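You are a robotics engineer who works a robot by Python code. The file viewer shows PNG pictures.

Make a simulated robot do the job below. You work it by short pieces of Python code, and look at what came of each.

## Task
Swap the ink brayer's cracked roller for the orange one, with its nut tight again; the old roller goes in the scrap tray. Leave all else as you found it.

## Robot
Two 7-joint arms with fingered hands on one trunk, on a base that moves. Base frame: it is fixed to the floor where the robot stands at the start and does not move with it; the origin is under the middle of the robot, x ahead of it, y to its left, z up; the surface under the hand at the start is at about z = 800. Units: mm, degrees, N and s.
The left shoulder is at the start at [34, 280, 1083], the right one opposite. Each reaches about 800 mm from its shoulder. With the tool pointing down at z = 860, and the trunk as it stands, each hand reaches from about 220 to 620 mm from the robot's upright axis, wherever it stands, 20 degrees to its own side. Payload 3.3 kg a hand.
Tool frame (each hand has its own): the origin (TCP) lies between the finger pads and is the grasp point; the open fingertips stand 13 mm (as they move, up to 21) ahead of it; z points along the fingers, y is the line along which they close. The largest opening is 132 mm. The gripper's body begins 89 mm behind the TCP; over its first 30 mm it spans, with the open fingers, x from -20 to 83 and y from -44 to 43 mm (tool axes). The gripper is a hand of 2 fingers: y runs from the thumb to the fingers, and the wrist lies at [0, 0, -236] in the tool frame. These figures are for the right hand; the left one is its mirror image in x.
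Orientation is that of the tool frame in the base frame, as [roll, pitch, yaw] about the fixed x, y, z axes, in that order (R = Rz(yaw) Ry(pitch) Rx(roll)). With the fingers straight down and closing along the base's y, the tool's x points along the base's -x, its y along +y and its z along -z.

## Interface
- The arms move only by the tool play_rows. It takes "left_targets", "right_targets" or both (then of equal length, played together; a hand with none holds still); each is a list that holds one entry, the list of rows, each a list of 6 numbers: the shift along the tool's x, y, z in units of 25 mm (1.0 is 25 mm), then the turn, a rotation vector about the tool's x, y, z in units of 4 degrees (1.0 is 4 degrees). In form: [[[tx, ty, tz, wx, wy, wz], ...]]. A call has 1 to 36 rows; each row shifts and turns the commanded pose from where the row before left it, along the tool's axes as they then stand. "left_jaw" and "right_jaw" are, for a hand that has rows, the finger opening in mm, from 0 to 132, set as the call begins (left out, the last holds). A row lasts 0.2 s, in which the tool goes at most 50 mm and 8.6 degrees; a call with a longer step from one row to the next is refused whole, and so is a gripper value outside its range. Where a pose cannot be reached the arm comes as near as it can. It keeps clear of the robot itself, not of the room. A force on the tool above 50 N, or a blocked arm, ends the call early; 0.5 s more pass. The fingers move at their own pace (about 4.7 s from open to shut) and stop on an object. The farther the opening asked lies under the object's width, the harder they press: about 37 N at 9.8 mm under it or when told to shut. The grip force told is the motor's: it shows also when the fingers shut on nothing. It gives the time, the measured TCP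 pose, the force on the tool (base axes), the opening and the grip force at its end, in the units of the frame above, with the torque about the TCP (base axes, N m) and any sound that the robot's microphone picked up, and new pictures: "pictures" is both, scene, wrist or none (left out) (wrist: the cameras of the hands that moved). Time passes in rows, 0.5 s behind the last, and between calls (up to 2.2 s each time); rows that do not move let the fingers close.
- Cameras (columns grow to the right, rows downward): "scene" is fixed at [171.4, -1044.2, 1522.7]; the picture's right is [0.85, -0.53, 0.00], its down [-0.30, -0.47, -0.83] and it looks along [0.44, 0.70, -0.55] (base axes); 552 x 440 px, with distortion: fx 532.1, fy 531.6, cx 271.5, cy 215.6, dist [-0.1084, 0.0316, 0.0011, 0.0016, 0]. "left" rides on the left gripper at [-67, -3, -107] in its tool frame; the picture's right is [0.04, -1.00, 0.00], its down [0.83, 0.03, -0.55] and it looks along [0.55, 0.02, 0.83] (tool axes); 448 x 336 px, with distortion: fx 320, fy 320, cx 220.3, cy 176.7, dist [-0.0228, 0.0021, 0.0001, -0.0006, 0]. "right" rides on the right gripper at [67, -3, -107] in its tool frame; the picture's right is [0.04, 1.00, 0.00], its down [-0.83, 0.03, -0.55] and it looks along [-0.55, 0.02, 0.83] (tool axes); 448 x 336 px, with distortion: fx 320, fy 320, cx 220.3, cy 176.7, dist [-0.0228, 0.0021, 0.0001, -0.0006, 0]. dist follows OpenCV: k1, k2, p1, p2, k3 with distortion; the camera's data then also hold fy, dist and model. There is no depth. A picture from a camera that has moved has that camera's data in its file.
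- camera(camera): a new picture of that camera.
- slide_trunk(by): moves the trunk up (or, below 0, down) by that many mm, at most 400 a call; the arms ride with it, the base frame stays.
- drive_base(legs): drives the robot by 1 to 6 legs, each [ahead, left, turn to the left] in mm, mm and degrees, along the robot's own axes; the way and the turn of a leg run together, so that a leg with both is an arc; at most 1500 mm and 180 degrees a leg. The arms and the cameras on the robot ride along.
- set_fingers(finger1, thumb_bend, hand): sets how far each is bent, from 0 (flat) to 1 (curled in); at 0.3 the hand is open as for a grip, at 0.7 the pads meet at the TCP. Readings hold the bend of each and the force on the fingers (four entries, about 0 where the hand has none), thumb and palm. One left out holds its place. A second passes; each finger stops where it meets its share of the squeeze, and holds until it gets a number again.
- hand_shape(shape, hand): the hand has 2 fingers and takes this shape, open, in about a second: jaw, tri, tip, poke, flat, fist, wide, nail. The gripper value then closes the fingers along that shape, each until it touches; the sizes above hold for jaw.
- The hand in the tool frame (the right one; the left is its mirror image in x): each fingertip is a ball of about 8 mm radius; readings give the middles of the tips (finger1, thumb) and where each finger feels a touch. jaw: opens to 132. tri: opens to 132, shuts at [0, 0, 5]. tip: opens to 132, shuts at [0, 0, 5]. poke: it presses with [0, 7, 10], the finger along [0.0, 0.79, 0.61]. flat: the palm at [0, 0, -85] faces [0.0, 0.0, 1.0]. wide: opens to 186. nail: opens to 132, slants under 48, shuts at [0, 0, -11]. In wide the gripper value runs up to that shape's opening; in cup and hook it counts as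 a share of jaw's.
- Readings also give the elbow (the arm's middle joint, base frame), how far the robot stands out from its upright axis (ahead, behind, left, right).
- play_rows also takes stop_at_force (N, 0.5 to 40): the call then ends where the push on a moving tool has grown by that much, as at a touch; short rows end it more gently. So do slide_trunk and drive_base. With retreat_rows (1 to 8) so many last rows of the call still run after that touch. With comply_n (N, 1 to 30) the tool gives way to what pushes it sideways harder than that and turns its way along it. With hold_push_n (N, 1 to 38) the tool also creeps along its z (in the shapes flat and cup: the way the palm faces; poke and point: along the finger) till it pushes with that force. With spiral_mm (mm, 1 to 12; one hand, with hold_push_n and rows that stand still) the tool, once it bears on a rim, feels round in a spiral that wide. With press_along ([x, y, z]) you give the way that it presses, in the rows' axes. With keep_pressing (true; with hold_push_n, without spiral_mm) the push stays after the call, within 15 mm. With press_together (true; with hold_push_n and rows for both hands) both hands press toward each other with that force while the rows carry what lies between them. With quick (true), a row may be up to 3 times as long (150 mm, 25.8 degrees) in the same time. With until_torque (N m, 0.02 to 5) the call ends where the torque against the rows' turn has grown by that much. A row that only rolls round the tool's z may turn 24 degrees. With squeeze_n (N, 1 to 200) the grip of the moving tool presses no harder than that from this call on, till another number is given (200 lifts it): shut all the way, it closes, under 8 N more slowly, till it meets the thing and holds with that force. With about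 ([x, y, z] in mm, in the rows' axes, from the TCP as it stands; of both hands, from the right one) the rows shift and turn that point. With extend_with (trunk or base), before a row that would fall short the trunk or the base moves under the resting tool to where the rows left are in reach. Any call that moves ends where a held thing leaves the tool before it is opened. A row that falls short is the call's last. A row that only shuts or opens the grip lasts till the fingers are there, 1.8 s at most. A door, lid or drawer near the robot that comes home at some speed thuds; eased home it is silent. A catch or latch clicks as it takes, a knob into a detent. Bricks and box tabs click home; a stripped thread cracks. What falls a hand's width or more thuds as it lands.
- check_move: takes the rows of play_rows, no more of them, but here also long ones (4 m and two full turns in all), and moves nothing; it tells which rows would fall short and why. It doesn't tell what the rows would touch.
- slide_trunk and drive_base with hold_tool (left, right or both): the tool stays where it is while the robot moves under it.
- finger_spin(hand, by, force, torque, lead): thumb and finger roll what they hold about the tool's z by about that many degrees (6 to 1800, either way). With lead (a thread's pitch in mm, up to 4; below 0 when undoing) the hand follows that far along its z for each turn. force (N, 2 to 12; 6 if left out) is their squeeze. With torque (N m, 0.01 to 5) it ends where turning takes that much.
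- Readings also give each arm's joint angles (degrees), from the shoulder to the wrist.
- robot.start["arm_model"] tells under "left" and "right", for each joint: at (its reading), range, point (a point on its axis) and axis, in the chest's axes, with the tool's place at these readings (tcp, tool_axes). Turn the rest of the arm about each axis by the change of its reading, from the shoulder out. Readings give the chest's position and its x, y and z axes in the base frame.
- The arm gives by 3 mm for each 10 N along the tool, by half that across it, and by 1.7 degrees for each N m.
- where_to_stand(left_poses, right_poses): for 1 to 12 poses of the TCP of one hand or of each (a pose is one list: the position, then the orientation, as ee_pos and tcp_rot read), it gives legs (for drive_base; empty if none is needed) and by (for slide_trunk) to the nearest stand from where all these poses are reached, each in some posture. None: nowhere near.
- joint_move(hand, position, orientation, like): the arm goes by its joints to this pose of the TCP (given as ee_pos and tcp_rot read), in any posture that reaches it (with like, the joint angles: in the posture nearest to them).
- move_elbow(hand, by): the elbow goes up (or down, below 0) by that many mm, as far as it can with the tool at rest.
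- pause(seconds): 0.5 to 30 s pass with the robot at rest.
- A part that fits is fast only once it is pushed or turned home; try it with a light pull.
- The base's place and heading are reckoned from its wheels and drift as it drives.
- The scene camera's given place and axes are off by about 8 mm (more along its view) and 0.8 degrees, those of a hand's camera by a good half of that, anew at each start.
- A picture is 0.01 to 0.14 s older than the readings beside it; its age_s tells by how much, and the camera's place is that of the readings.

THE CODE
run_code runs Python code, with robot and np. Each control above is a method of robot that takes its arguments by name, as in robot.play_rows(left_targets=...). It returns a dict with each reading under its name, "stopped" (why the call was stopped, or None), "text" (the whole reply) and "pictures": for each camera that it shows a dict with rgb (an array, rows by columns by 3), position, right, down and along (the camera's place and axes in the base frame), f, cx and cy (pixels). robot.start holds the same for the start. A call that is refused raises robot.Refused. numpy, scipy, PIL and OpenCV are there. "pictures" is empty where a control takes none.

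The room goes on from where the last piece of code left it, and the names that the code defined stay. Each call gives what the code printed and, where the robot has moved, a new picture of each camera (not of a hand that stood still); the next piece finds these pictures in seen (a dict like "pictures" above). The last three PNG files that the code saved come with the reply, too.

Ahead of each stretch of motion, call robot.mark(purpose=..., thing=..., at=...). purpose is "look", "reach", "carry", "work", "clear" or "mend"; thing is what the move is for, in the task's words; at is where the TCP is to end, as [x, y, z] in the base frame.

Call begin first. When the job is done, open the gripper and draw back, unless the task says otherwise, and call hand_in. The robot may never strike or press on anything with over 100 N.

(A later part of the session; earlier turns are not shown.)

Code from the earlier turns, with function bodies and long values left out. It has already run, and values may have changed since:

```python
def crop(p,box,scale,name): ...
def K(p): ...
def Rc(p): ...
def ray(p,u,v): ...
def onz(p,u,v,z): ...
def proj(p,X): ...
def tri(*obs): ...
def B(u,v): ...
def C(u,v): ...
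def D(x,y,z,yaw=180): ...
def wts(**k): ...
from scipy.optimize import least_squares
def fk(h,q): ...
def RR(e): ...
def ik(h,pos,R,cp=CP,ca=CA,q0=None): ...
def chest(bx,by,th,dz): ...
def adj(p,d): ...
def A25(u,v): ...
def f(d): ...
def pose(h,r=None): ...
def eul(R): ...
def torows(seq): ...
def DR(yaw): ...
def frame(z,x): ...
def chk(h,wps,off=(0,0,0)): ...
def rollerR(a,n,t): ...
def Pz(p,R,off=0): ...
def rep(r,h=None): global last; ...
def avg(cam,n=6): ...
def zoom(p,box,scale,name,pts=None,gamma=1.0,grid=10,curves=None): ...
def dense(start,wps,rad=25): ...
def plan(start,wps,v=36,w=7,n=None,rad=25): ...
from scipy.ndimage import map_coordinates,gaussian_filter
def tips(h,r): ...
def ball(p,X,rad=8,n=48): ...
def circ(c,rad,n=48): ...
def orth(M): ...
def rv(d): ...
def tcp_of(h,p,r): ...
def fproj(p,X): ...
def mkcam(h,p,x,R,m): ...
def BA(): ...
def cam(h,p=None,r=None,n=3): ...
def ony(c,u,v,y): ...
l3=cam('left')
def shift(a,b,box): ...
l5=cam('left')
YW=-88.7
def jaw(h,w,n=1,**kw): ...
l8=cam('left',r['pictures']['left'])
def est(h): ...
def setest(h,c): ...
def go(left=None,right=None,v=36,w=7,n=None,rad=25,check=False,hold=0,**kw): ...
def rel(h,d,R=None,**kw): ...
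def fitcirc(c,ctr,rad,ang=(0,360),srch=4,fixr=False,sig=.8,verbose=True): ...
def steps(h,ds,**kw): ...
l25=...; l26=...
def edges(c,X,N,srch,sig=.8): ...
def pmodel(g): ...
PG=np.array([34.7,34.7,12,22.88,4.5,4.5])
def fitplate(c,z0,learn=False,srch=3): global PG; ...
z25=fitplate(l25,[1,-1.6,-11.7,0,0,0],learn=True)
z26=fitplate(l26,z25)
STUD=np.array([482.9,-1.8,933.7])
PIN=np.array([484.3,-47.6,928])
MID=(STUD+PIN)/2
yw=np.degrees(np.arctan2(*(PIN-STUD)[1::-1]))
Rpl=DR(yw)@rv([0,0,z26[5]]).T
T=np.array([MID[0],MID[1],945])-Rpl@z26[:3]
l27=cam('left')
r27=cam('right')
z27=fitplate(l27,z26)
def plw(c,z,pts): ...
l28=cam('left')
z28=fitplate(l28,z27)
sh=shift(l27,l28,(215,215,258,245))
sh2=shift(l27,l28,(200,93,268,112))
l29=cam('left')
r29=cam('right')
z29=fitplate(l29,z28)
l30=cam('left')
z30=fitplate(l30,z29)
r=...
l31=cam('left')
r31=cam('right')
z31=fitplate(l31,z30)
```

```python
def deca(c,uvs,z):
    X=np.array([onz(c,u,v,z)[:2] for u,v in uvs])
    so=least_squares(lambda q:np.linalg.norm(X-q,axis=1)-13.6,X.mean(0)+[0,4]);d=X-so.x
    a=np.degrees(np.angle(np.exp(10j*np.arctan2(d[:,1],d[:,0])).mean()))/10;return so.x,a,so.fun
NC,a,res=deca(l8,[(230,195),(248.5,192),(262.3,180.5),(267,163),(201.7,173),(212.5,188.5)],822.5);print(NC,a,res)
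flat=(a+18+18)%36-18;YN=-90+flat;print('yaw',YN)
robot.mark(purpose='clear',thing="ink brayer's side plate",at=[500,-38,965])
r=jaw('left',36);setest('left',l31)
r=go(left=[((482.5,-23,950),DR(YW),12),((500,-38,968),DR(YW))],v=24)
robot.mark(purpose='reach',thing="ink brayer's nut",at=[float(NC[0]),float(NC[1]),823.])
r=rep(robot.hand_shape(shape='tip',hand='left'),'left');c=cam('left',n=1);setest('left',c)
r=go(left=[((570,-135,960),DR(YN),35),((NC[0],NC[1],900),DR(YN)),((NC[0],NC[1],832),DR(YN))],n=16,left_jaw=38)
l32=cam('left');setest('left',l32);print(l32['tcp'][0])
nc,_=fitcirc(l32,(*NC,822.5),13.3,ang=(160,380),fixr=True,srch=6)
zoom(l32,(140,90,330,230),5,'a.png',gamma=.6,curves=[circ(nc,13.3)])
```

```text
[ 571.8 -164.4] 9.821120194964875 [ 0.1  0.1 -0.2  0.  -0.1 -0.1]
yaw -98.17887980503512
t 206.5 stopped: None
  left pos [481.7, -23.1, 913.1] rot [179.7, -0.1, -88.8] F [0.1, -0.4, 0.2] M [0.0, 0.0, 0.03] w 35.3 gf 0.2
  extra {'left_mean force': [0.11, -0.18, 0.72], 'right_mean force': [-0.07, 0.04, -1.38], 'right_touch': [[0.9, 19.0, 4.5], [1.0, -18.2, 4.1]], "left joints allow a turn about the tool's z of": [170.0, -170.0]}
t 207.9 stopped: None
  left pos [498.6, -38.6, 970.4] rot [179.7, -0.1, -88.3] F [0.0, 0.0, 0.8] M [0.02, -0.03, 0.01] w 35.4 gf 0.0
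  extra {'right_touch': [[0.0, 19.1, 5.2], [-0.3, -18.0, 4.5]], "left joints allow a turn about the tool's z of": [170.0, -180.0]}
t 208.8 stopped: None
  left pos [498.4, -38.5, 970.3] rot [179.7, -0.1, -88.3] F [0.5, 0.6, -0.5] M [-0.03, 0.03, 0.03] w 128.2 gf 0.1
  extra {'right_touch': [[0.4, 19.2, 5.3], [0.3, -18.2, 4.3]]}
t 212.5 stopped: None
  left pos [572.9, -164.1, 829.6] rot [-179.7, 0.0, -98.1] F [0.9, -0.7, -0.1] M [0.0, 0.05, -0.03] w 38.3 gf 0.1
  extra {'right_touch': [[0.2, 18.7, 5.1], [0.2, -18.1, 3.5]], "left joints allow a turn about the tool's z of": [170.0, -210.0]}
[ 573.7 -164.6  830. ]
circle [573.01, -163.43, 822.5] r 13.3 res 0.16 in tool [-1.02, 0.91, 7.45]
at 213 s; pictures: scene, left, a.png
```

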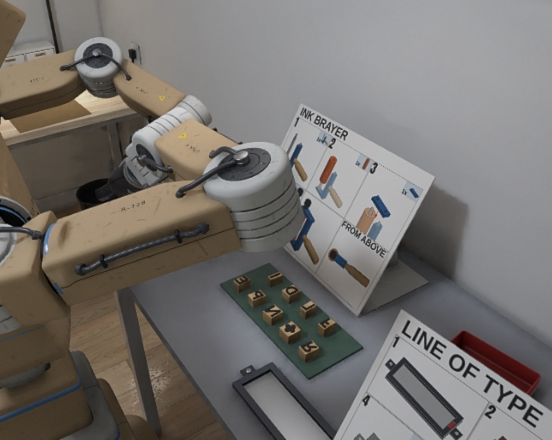

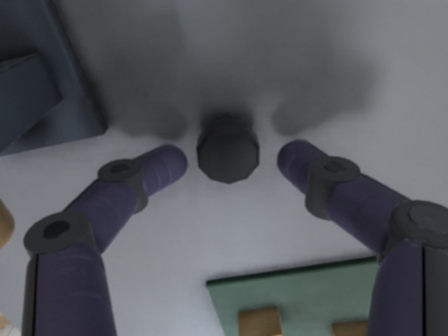

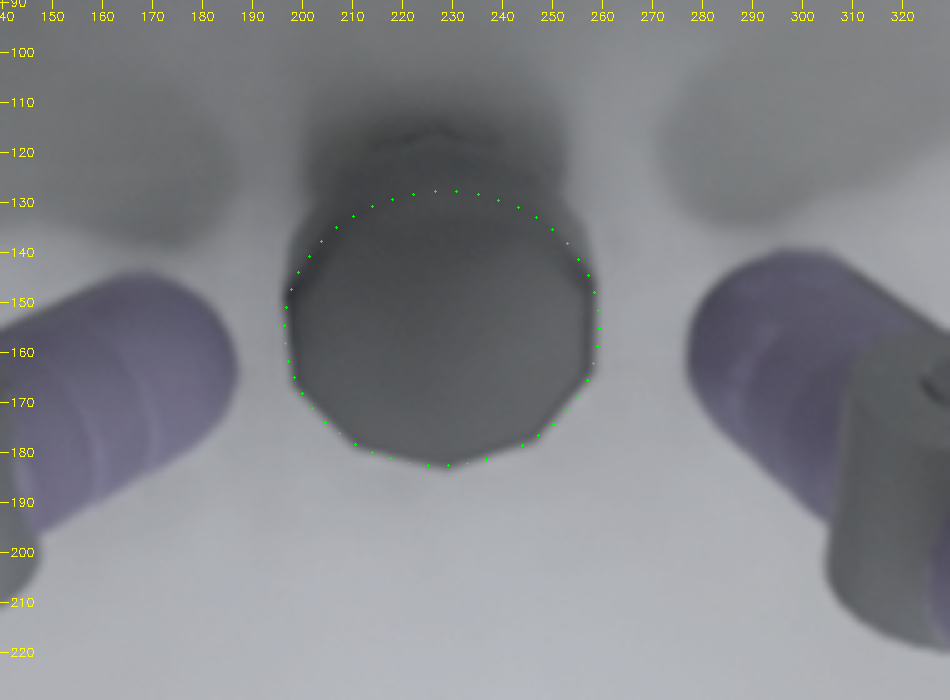

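```python
r=steps('left',[(-0.7,0.8,-4.5),(-0.1,0.1,-3.5)],left_jaw=33)
r=jaw('left',0,n=3,squeeze_n=12)
l33=cam('left');setest('left',l33);print(l33['tcp'][0])
nc,_=fitcirc(l33,nc,13.3,ang=(195,330),fixr=True,srch=5);NT=l33['tcp'][1].T@(nc-l33['tcp'][0])
zoom(l33,(140,90,330,230),5,'c.png',gamma=.6,curves=[circ(nc,13.3)])
if r['left_grip_force']>8 and 21<r['left_grip_width']<28:
    RN=DR(60);T=np.array([STUD[0],STUD[1],933.7+4+22])-RN@NT;print(T)
    WL=[((572,-160,880),DR(YN+8)),((555,-110,978),DR(-35),40),((T[0],T[1],980),DR(52),14),(T,RN)]
    go(left=WL,v=26,w=8.4,check=True)
    robot.mark(purpose='carry',thing="ink brayer's nut",at=[float(T[0]),float(T[1]),953.])
    r=go(left=WL,v=26,w=8.4)
    l34=cam('left');r34=cam('right');R34=r;setest('left',l34);x,R=l34['tcp'];print(x,eul(R))
    nc,_=fitcirc(l34,x+R@NT,13.3,ang=(-5,125),fixr=True,srch=4)
    ph,_=fitcirc(l34,(484.3,-47.4,925.7),4.5,srch=4)
    zoom(l34,(120,10,330,230),4.5,'a.png',gamma=.6,curves=[circ(nc,13.3),circ((484.3,-47.4,925.7),4.5,24),circ((*STUD[:2],917),19)])
    zoom(r34,(60,20,180,130),8,'b.png',gamma=.6,pts=[STUD,PIN])
```

```text
t 213.4 stopped: None
  left pos [572.9, -164.5, 822.1] rot [-179.7, -0.1, -98.1] F [0.2, 0.4, -0.8] M [0.04, 0.01, -0.01] w 33.3 gf 0.0
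  extra {'right_touch': [[0.4, 19.3, 5.1], [0.2, -17.8, 4.4]], "left joints allow a turn about the tool's z of": [170.0, -210.0]}
t 215.5 stopped: None
  left pos [573.5, -164.5, 821.2] rot [-179.7, 0.0, -98.2] F [0.4, 0.5, -0.3] M [0.01, -0.02, -0.03] w 23.9 gf 12.2
  extra {'left_mean force': [-0.13, -0.09, 0.09], 'left_touch': [[0.2, 13.0, 4.4], [-1.1, -13.0, 5.2]], 'right_mean force': [-0.04, -0.12, -0.87], 'right_touch': [[-0.3, 19.1, 4.8], [0.2, -17.9, 3.9]], "left joints allow a turn about the tool's z of": [170.0, -210.0]}
[ 573.2 -163.9  821.2]
circle [573.29, -163.74, 822.5] r 13.3 res 0.15 in tool [-0.13, -0.07, -1.31]
[483.   -1.7 958.4]
22 rows: every row is in reach
left fingertips at the last pose, as now bent (base frame): [[499.0, -10.0, 955.0], [466.0, 9.0, 956.0]]
t 221.0 stopped: None
  left pos [483.5, 0.2, 959.8] rot [-179.8, 0.0, 59.8] F [0.6, -0.2, -0.4] M [-0.01, -0.01, 0.01] w 23.9 gf 11.7
  extra {'left_touch': [[0.0, 14.0, 4.5], [-1.6, -12.3, 5.1]], 'right_touch': [[-0.2, 18.9, 4.1], [0.2, -18.2, 4.2]], "left joints allow a turn about the tool's z of": [320.0, -30.0]}
[484.1   0.3 959.7] [-179.7   -0.    59.8]
circle [484.03, 0.21, 960.99] r 13.3 res 0.14 in tool [-0.12, -0.01, -1.31]
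circle [483.75, -45.98, 925.7] r 4.67 res 0.04 in tool [-40.21, 23.12, 33.85]
at 221 s; pictures: scene, left, c.png, a.png, b.png
```

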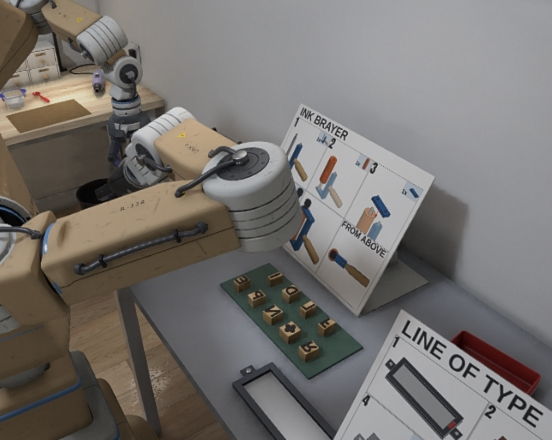

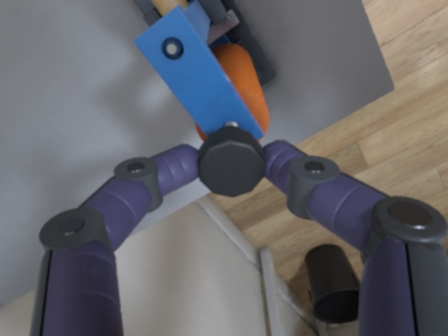

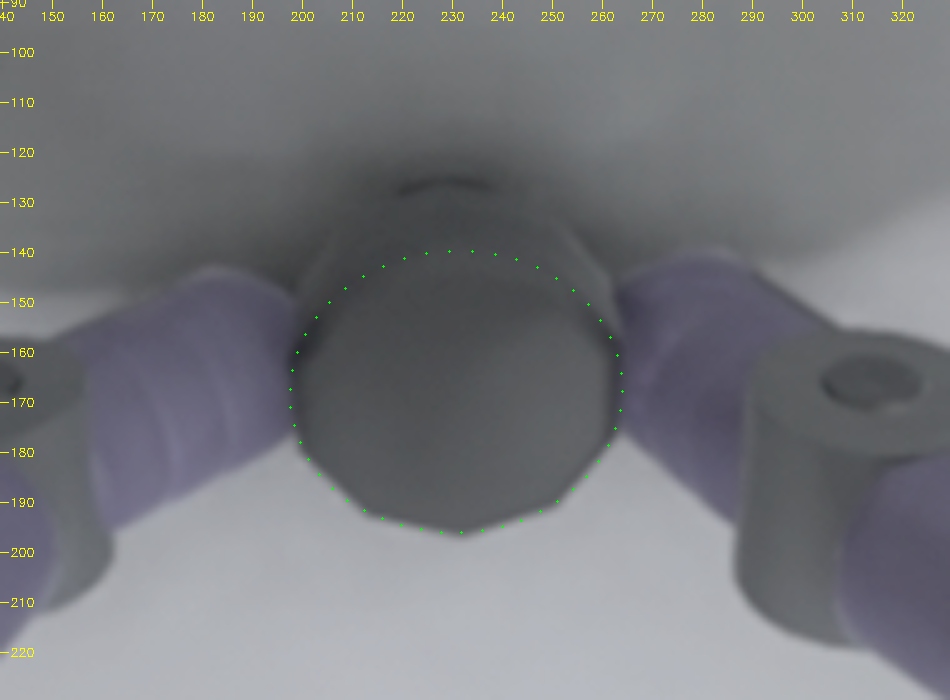

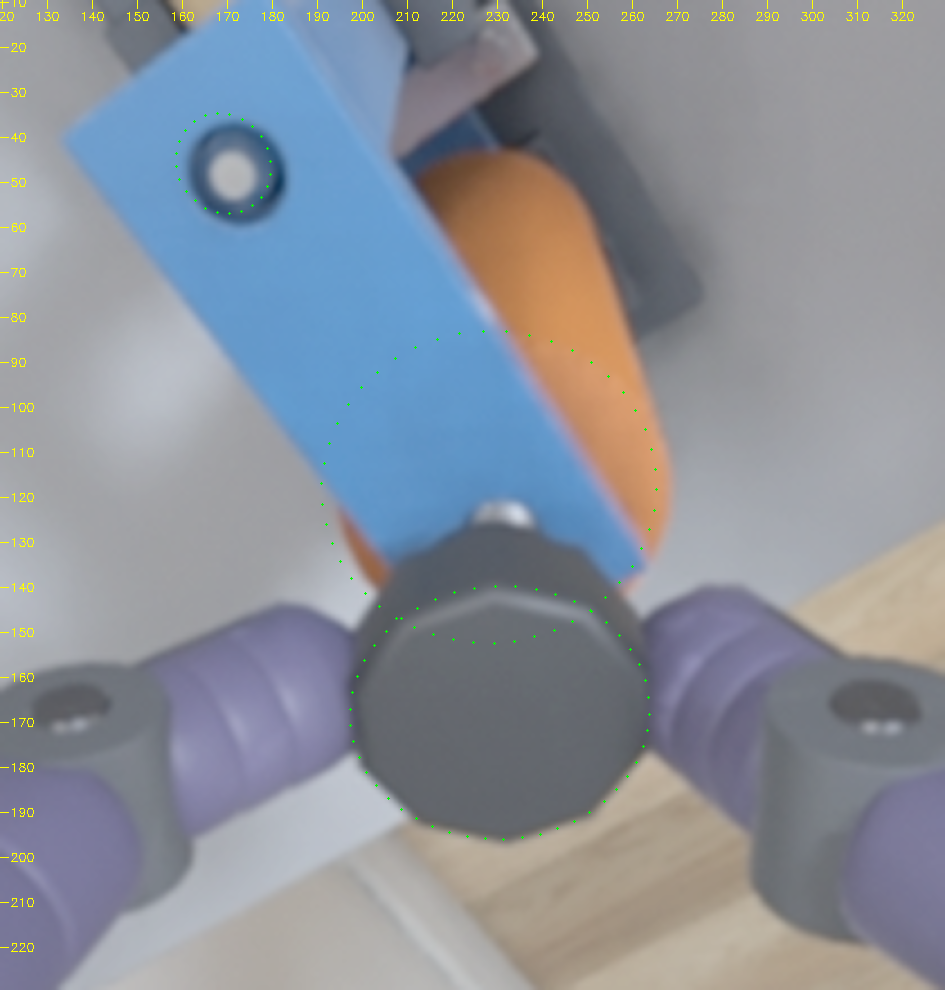

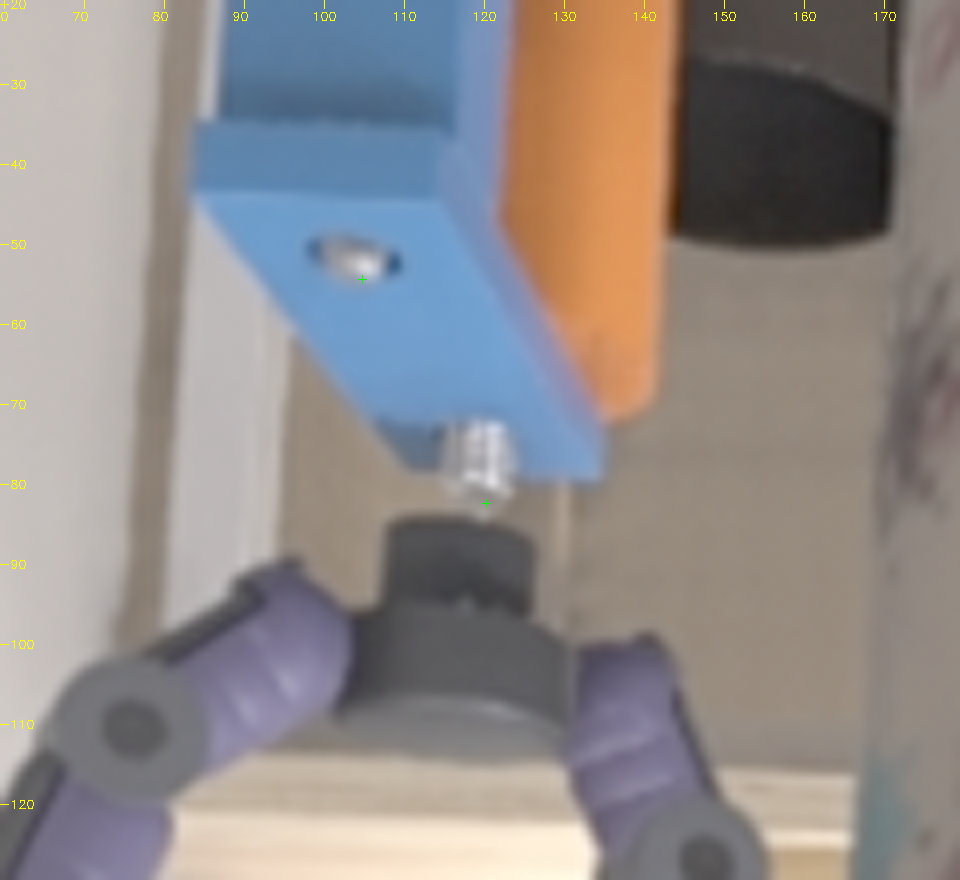

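```python
r=steps('left',[(-1.7,-0.7,-1.5)]+[(0,0,-1)]*8,stop_at_force=2.5)
l35=cam('left');r35=cam('right');R35=r;setest('left',l35);x,R=l35['tcp'];print(x,eul(R))
nc,_=fitcirc(l35,x+R@NT,13.3,ang=(-5,125),fixr=True,srch=4);ph,_=fitcirc(l35,ph,4.5,srch=4)
print('nut-hole',nc-ph, 'l5',onz(l5,230.5,168.7,953.6)-fitcirc(l5,ph,4.5,srch=6)[0])
zoom(l35,(120,10,330,230),4.5,'a.png',gamma=.6,curves=[circ(nc,13.3)])
zoom(r35,(60,20,180,130),8,'b.png',gamma=.6,pts=[STUD,PIN],curves=[circ((*STUD[:2],954.2),13.3)])
```

```text
t 223.6 stopped: stopped in row 9 (left hand): the force on the tool changed by as much as was asked; the commanded pose now lies on the row's line, as far along as the tool got
  left pos [480.4, -0.7, 952.1] rot [-179.9, 0.0, 59.8] F [1.8, -0.5, 2.1] M [-0.01, -0.02, 0.0] w 23.9 gf 11.6
  extra {'left_touch': [[-0.5, 13.5, 4.5], [-1.1, -13.1, 5.0]], 'right_touch': [[-0.5, 18.8, 5.7], [0.5, -18.9, 3.8]], "left joints allow a turn about the tool's z of": [320.0, -30.0], 'stopped in row 9 (left hand)': "the force on the tool changed by as much as was asked; the commanded pose now lies on the row's line, as far along as the tool got"}
[480.7  -0.4 952.5] [-179.9   -0.1   59.8]
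circle [480.89, -0.32, 953.77] r 13.3 res 0.14 in tool [0.17, 0.07, -1.31]
circle [482.65, -46.22, 925.7] r 4.68 res 0.04 in tool [-38.66, 24.72, 26.67]
circle [484.15, -46.95, 925.7] r 4.62 res 0.05 in tool [-39.79, 22.05, 27.76]
nut-hole [-1.8 45.9 28.1] l5 [-1.9 45.7 27.9]
at 224 s; pictures: scene, left, a.png, b.png
```

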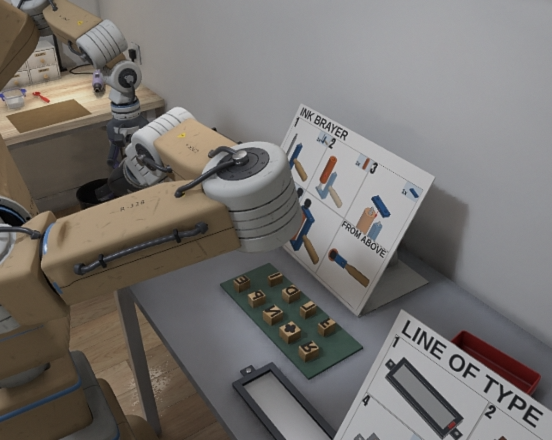

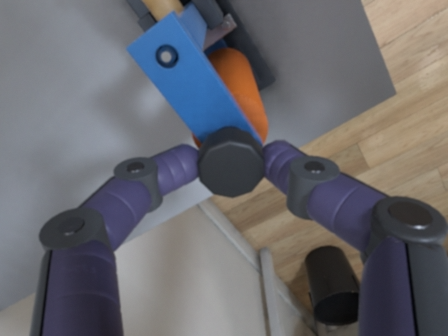

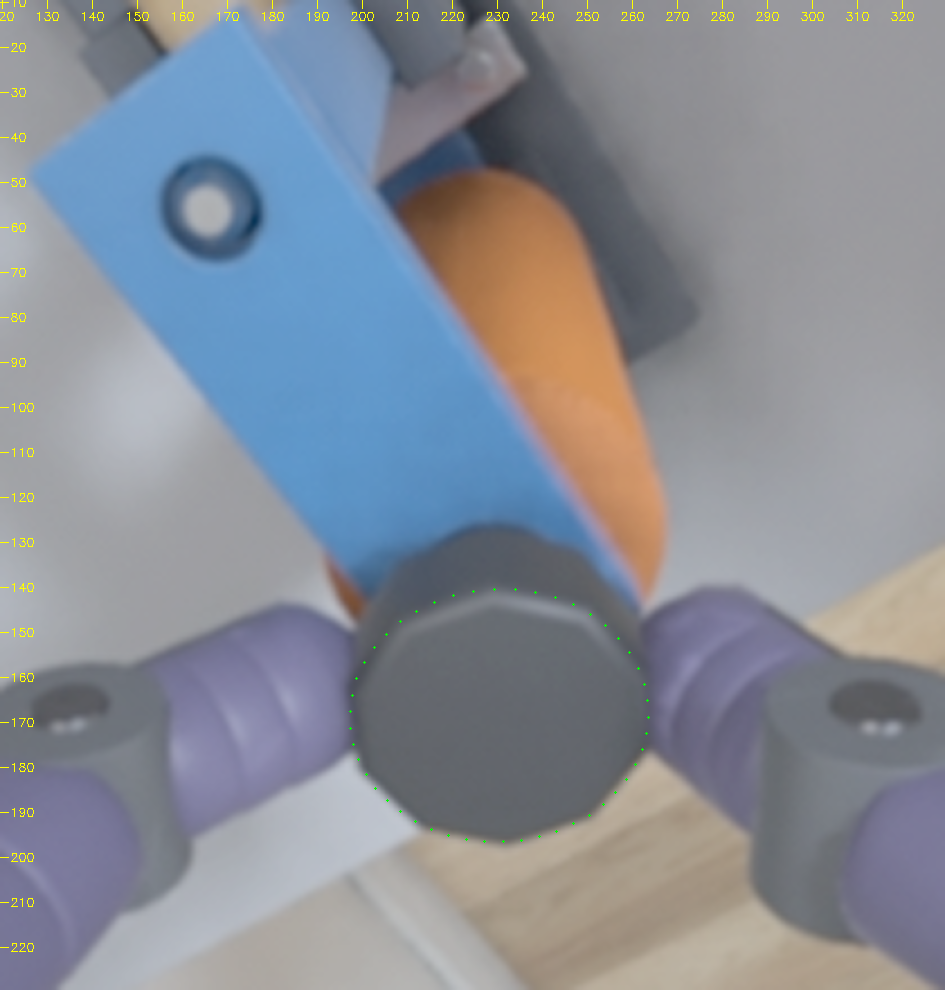

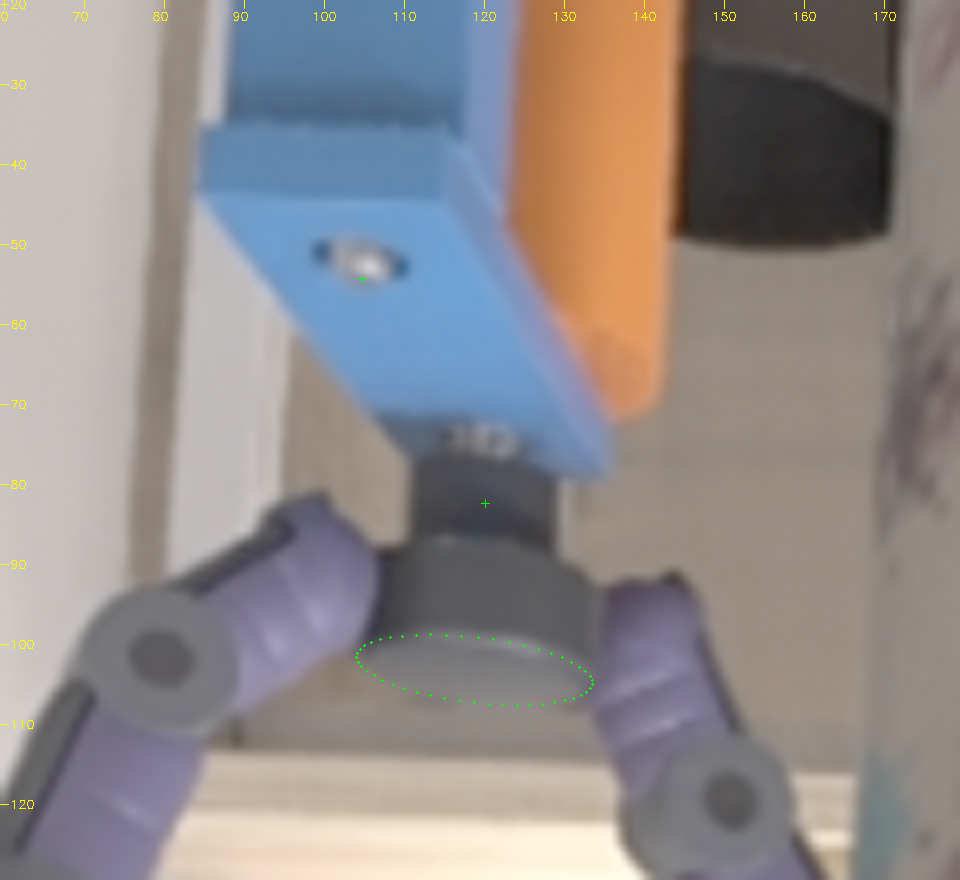

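```python
robot.mark(purpose='work',thing="ink brayer's nut",at=[482,-1,948])
p,R=est('left');d=R.T@np.array([0.6,0,0])/25
rows=[[float(d[0]),float(d[1]),0,0,0,2]]+[[0,0,0,0,0,4.3]]*17+[[0,0,0,0,0,2]]
r=rep(robot.play_rows(left_targets=[rows],hold_push_n=3,until_torque=0.15),'left')
l36=cam('left');r36=cam('right');R36=r;setest('left',l36);x,R=l36['tcp'];print(x,eul(R),r['left_joint angles'])
zoom(l36,(120,10,330,230),4.5,'a.png',gamma=.6,curves=[circ(x+R@NT,13.3)])
zoom(r36,(60,20,180,130),8,'b.png',gamma=.6,pts=[STUD,PIN],curves=[circ((*STUD[:2],954.2),13.3)])
print(shift(r35,r36,(110,84,130,110)),shift(r35,r36,(82,28,122,58)))
```

```text
t 227.8 stopped: None
  left pos [481.4, -2.3, 949.5] rot [180.0, -0.2, 111.6] F [1.5, 0.4, 2.3] M [-0.1, -0.02, 0.03] w 23.8 gf 11.6
  extra {'left_touch': [[-0.2, 14.2, 5.5], [-1.0, -13.7, 4.9]], 'right_touch': [[0.3, 18.8, 5.2], [-0.3, -17.1, 4.7]], "left joints allow a turn about the tool's z of": [10.0, -330.0]}
[481.2  -1.5 950. ] [-179.9   -0.2  111.6] [134.9, 26.7, -127.4, 119.0, -58.9, 25.6, -161.4]
([-0.56, 5.12], 0.879) ([-0.28, 0.1], 0.99)
at 228 s; pictures: scene, left, a.png, b.png
```

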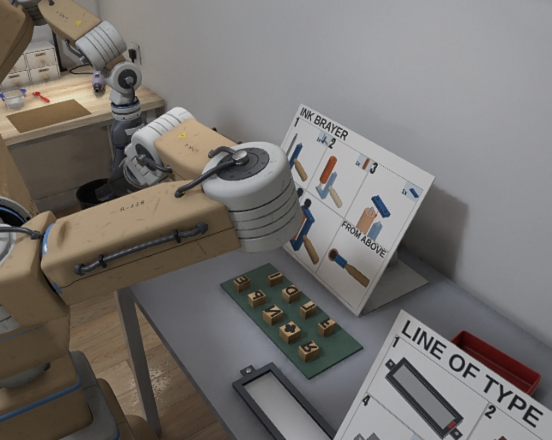

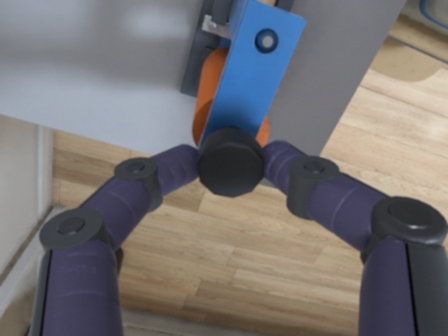

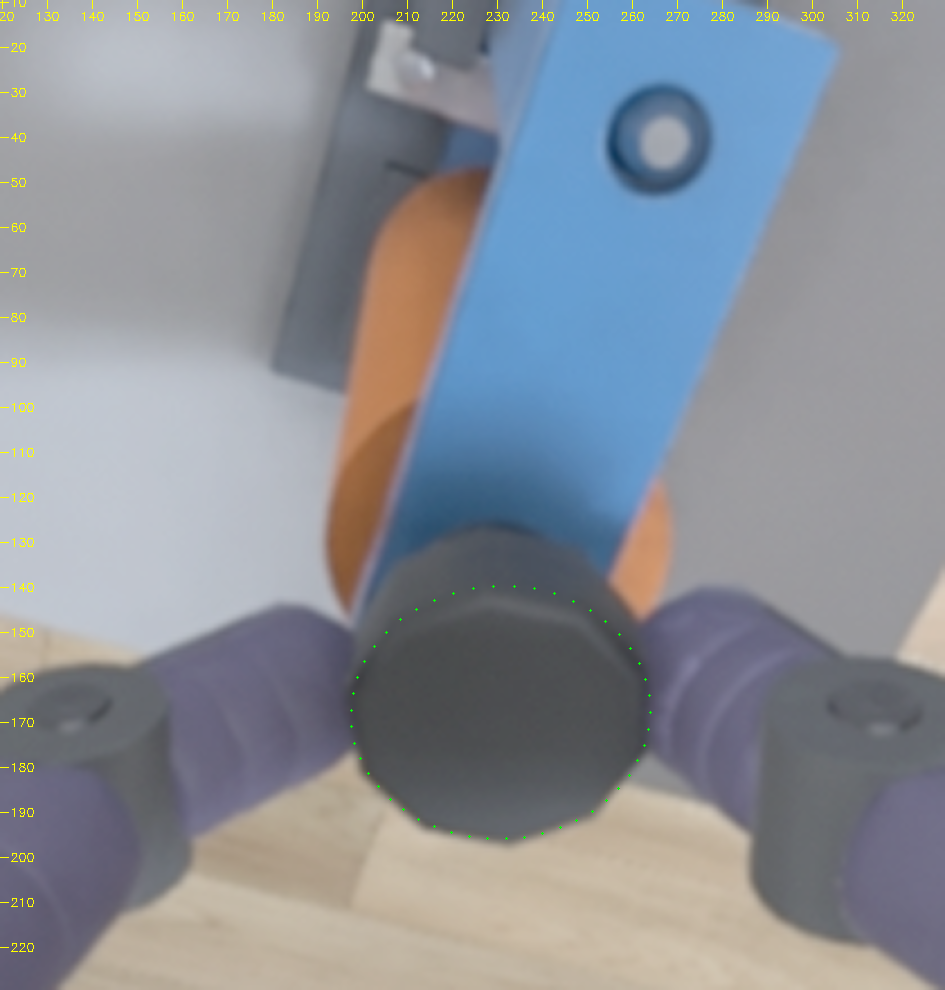

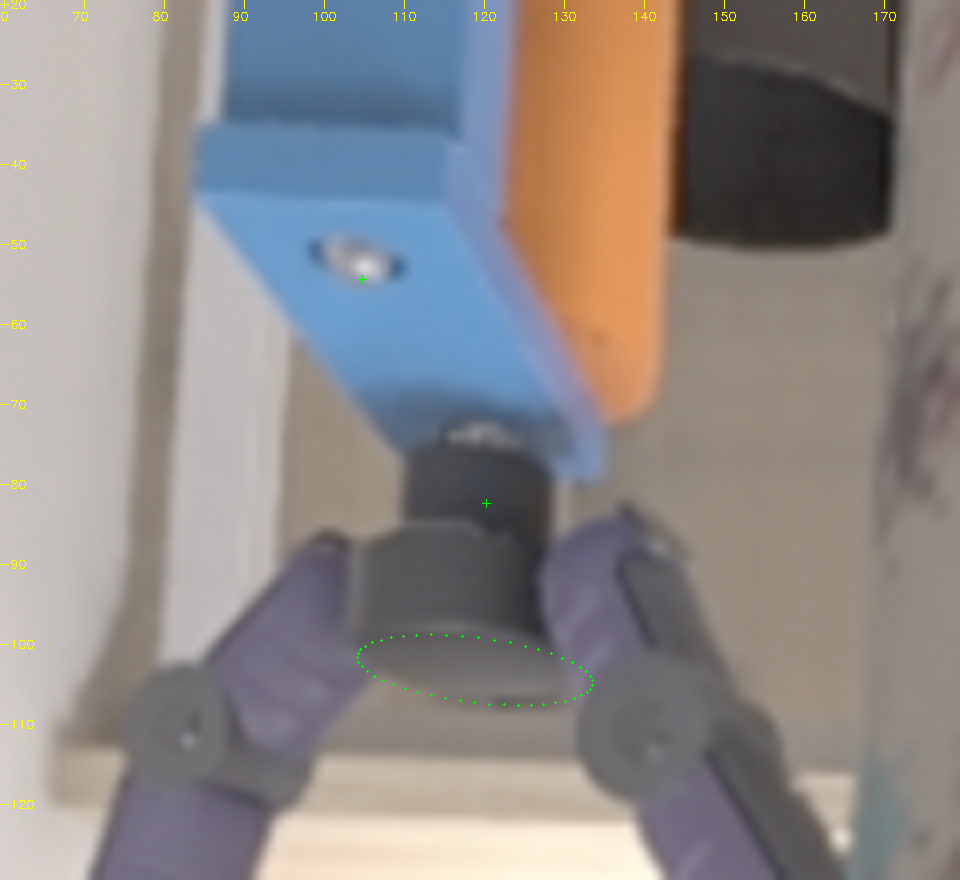

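```python
r=rep(robot.finger_spin(hand='left',by=1600,force=8,torque=0.15,lead=1.25),'left')
l37=cam('left');r37=cam('right');R37=r;setest('left',l37);x,R=l37['tcp'];print(x,eul(R),r['left_joint angles'])
zoom(l37,(120,10,330,230),4.5,'a.png',gamma=.6)
zoom(r37,(60,20,180,130),8,'b.png',gamma=.6,curves=[circ((*STUD[:2],948.6),13.3)])
```

```text
t 305.6 stopped: the twist at the wrist rose to the torque asked for
  left pos [481.5, -1.5, 944.7] rot [178.8, -1.5, 173.5] F [0.4, 0.0, 0.4] M [-0.01, 0.01, -0.03] w 33.5 gf 0.2
  extra {'left_mean force': [-0.03, -0.2, 0.06], 'right_mean force': [-0.07, 0.13, -1.26], 'right_touch': [[0.3, 19.3, 5.5], [0.2, -17.5, 3.5]], 'fingers rolled': 1206.0, 'strokes': 10}
[482.2  -1.7 944.9] [178.8  -1.5 173.5] [115.8, 31.5, -100.9, 114.7, -84.8, 20.0, -104.3]
at 306 s; pictures: scene, left, a.png, b.png
```

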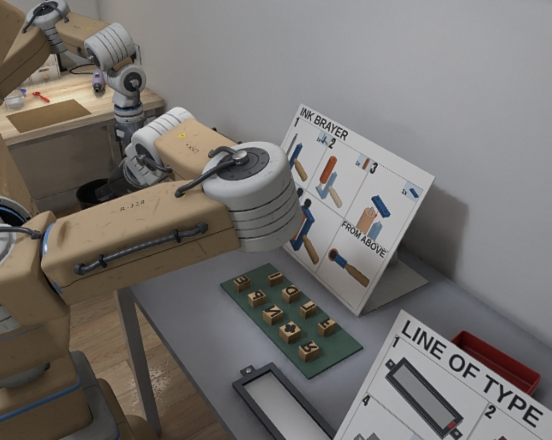

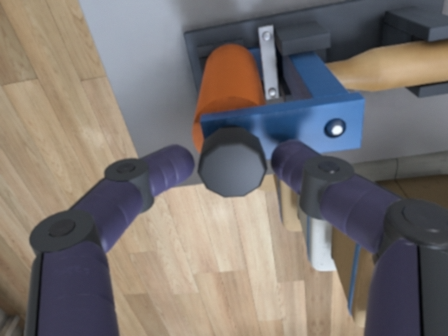

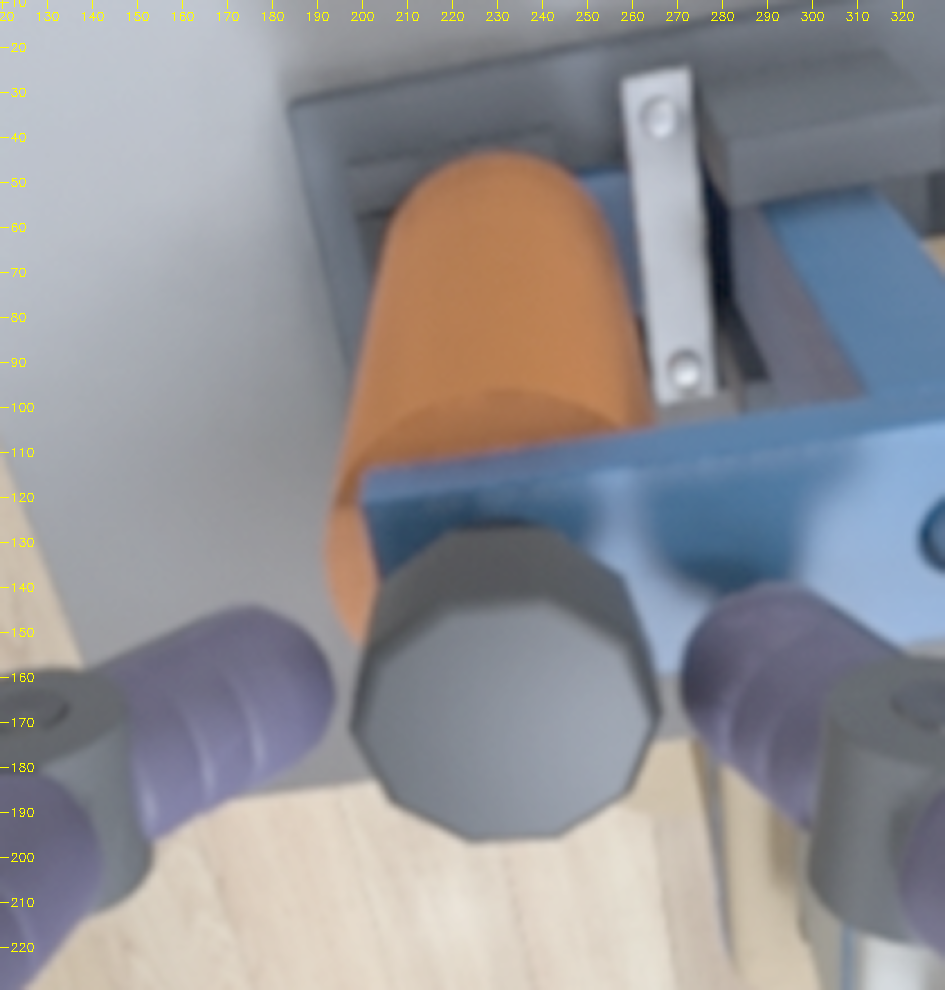

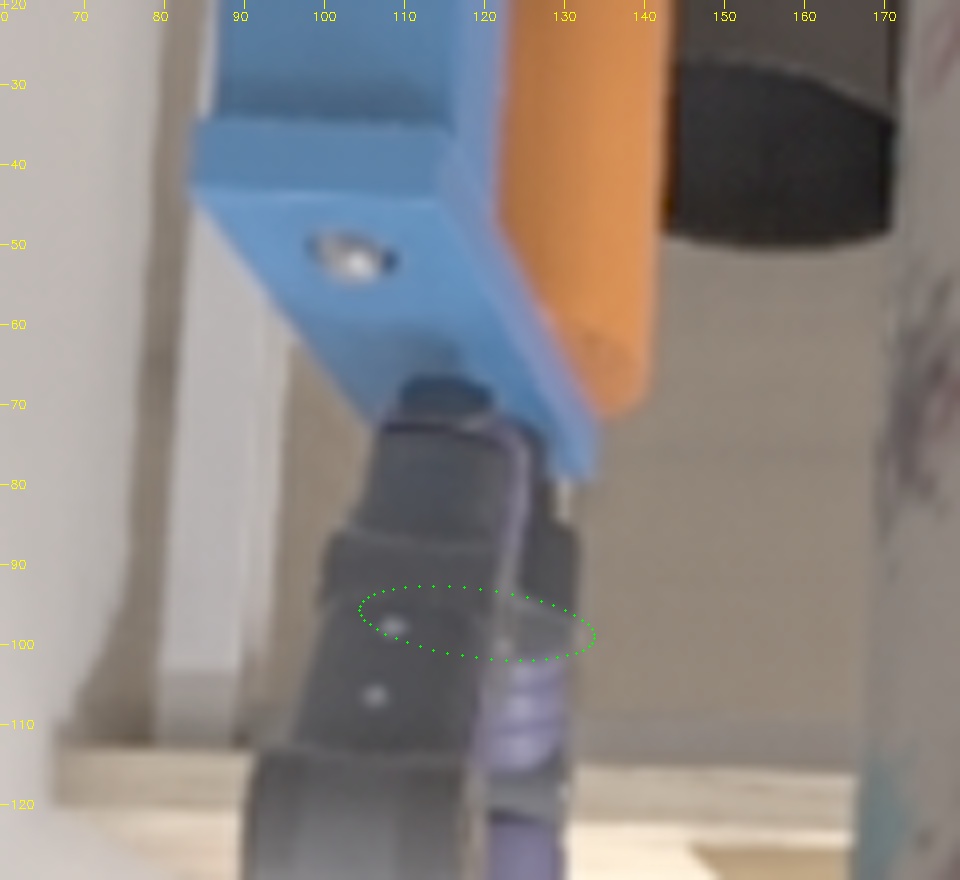

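```python
c_,a37,res=deca(l37,[(197.5,171),(206,188),(224,196.8),(243.5,195.8),(260,185.3),(266.7,167.3)],948);print(c_,a37,res)
c0,a0,res=deca(l3,[(202,174),(215,187.5),(233.5,192.3),(252.5,186.5),(264.5,171.5)],948);print('at first',c0,a0,res)
Y=-90+((a37+18)-72);print(Y)
r=go(left=[((c_[0],c_[1],947.5),DR(Y))],w=8.4,left_jaw=34)
l38=cam('left');r38=cam('right');R38=r;setest('left',l38);x,R=l38['tcp'];print(x,eul(R),r['left_joint angles'])
nc,_=fitcirc(l38,(*c_,948),13.3,ang=(Y-100,Y+100),fixr=True,srch=5)
zoom(l38,(140,90,330,230),5,'a.png',gamma=.6,curves=[circ(nc,13.3)])
zoom(r38,(60,20,180,130),8,'b.png',gamma=.6,curves=[circ((*STUD[:2],948.6),13.3)])
```

```text
[482.9  -2.4] 13.551258485534273 [ 0.   0.1  0.  -0.  -0.   0.1]
at first [482.7  -2.4] 2.0995651248842604 [-0.  -0.1  0.1  0.  -0.1]
-130.44874151446572
t 307.8 stopped: None
  left pos [483.2, -3.0, 947.7] rot [179.9, 0.2, -130.4] F [-0.4, -0.5, 0.3] M [0.03, 0.03, -0.01] w 35.2 gf 0.1
  extra {'right_touch': [[-0.1, 19.2, 4.7], [0.3, -17.7, 4.4]], "left joints allow a turn about the tool's z of": [130.0, -220.0]}
[483.3  -3.2 947.7] [ 179.9    0.1 -130.4] [126.5, 30.4, -115.3, 117.6, -70.6, 22.7, -45.5]
circle [483.3, -3.34, 948.0] r 13.3 res 0.2 in tool [0.11, -0.04, -0.27]
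at 308 s; pictures: scene, left, a.png, b.png
```

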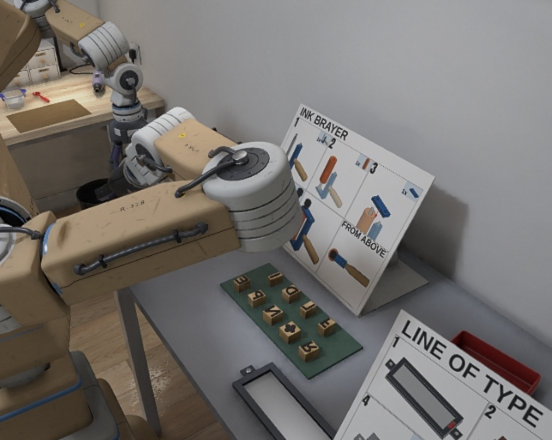

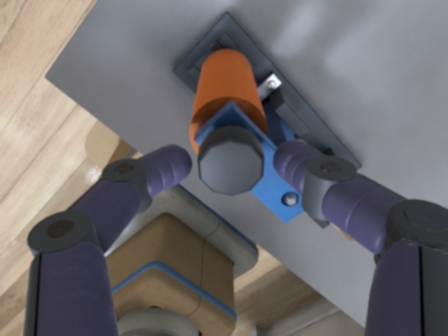

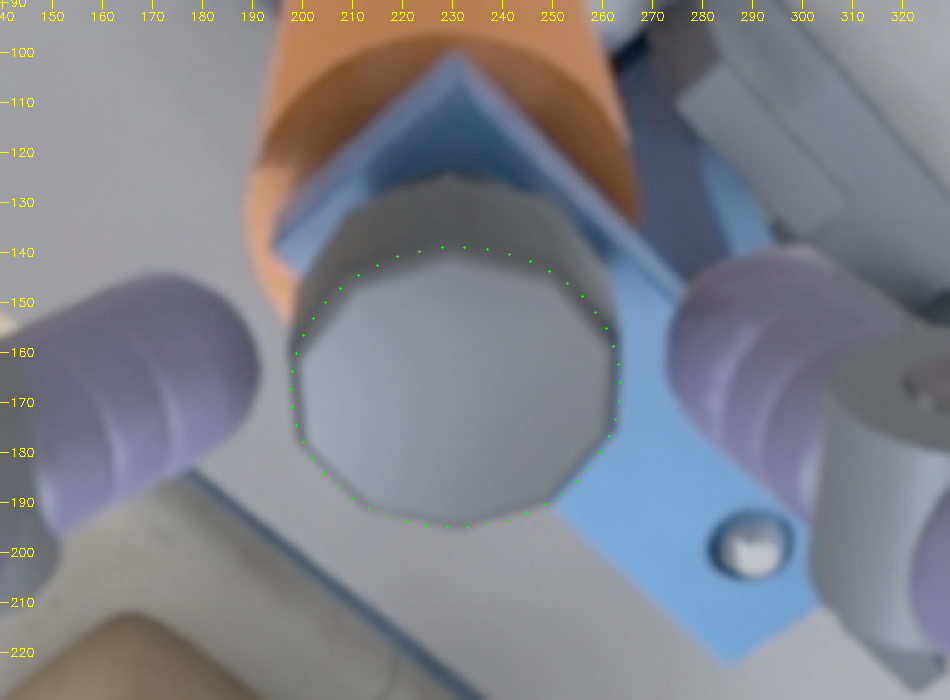

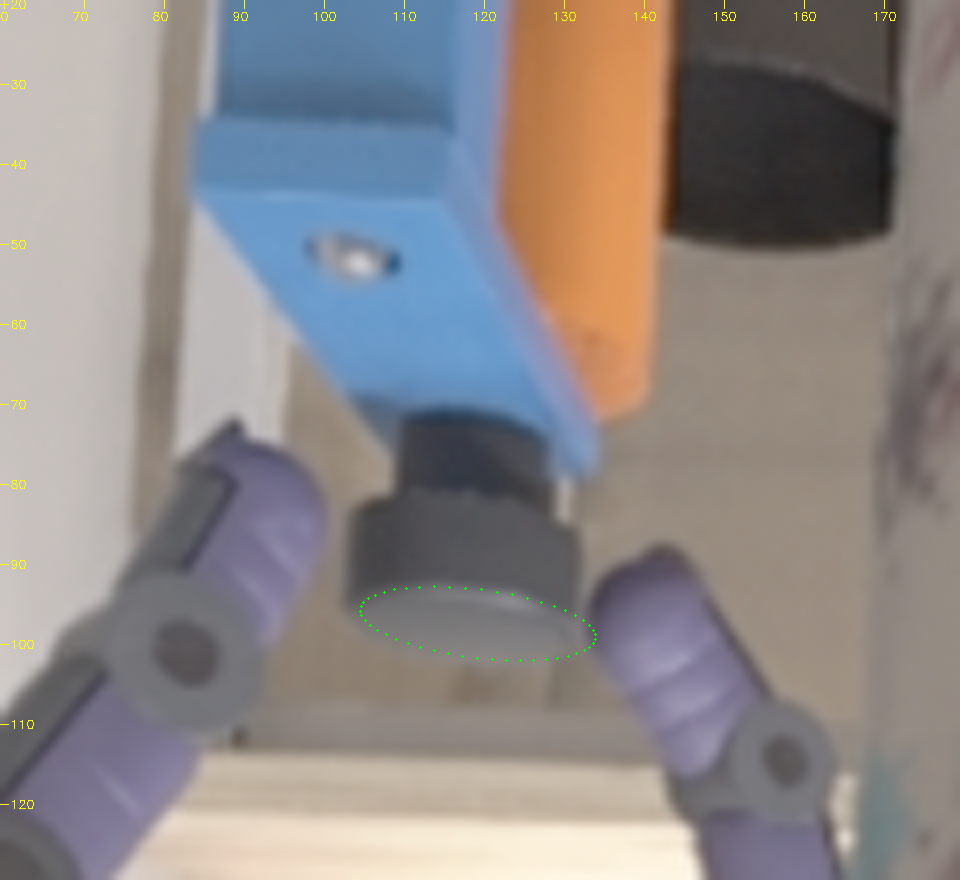

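```python
r=jaw('left',0,n=3,squeeze_n=32)
r=rep(robot.play_rows(left_targets=[[[0,0,0,0,0,0.5]]*26],until_torque=0.35),'left')
l39=cam('left');r39=cam('right');R39=r;setest('left',l39);x,R=l39['tcp'];print(x,eul(R))
zoom(l39,(140,90,330,230),5,'a.png',gamma=.6)
zoom(r39,(60,20,180,130),8,'b.png',gamma=.6,curves=[circ((*STUD[:2],948.6),13.3)])
```

```text
t 309.1 stopped: None
  left pos [482.3, -4.3, 947.2] rot [179.8, 0.1, -130.5] F [-0.5, -1.4, -0.3] M [0.01, -0.02, -0.03] w 24.8 gf 32.1
  extra {'left_mean force': [-0.07, -0.23, 0.05], 'left_touch': [[-0.7, 14.1, 4.8], [-1.1, -13.1, 3.9]], 'right_mean force': [-0.07, -0.08, -1.31], 'right_touch': [[0.5, 18.6, 4.7], [-0.2, -18.6, 4.0]], "left joints allow a turn about the tool's z of": [130.0, -220.0]}
t 314.6 stopped: stopped in row 14 (left hand): the torque grew by the amount asked; the commanded pose is now the measured one
  left pos [482.3, -3.0, 947.1] rot [180.0, 0.2, -153.2] F [1.4, 0.1, 0.4] M [-0.01, 0.01, 0.2] w 24.8 gf 31.7
  extra {'left_touch': [[-0.4, 14.6, 2.9], [-0.1, -13.4, 4.1]], 'right_touch': [[0.2, 19.7, 4.9], [0.1, -18.3, 3.6]], "left joints allow a turn about the tool's z of": [100.0, -240.0], 'stopped in row 14 (left hand)': 'the torque grew by the amount asked; the commanded pose is now the measured one'}
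[482.6  -1.9 947.3] [-180.     0.1 -153.1]
at 315 s; pictures: scene, left, a.png, b.png
```

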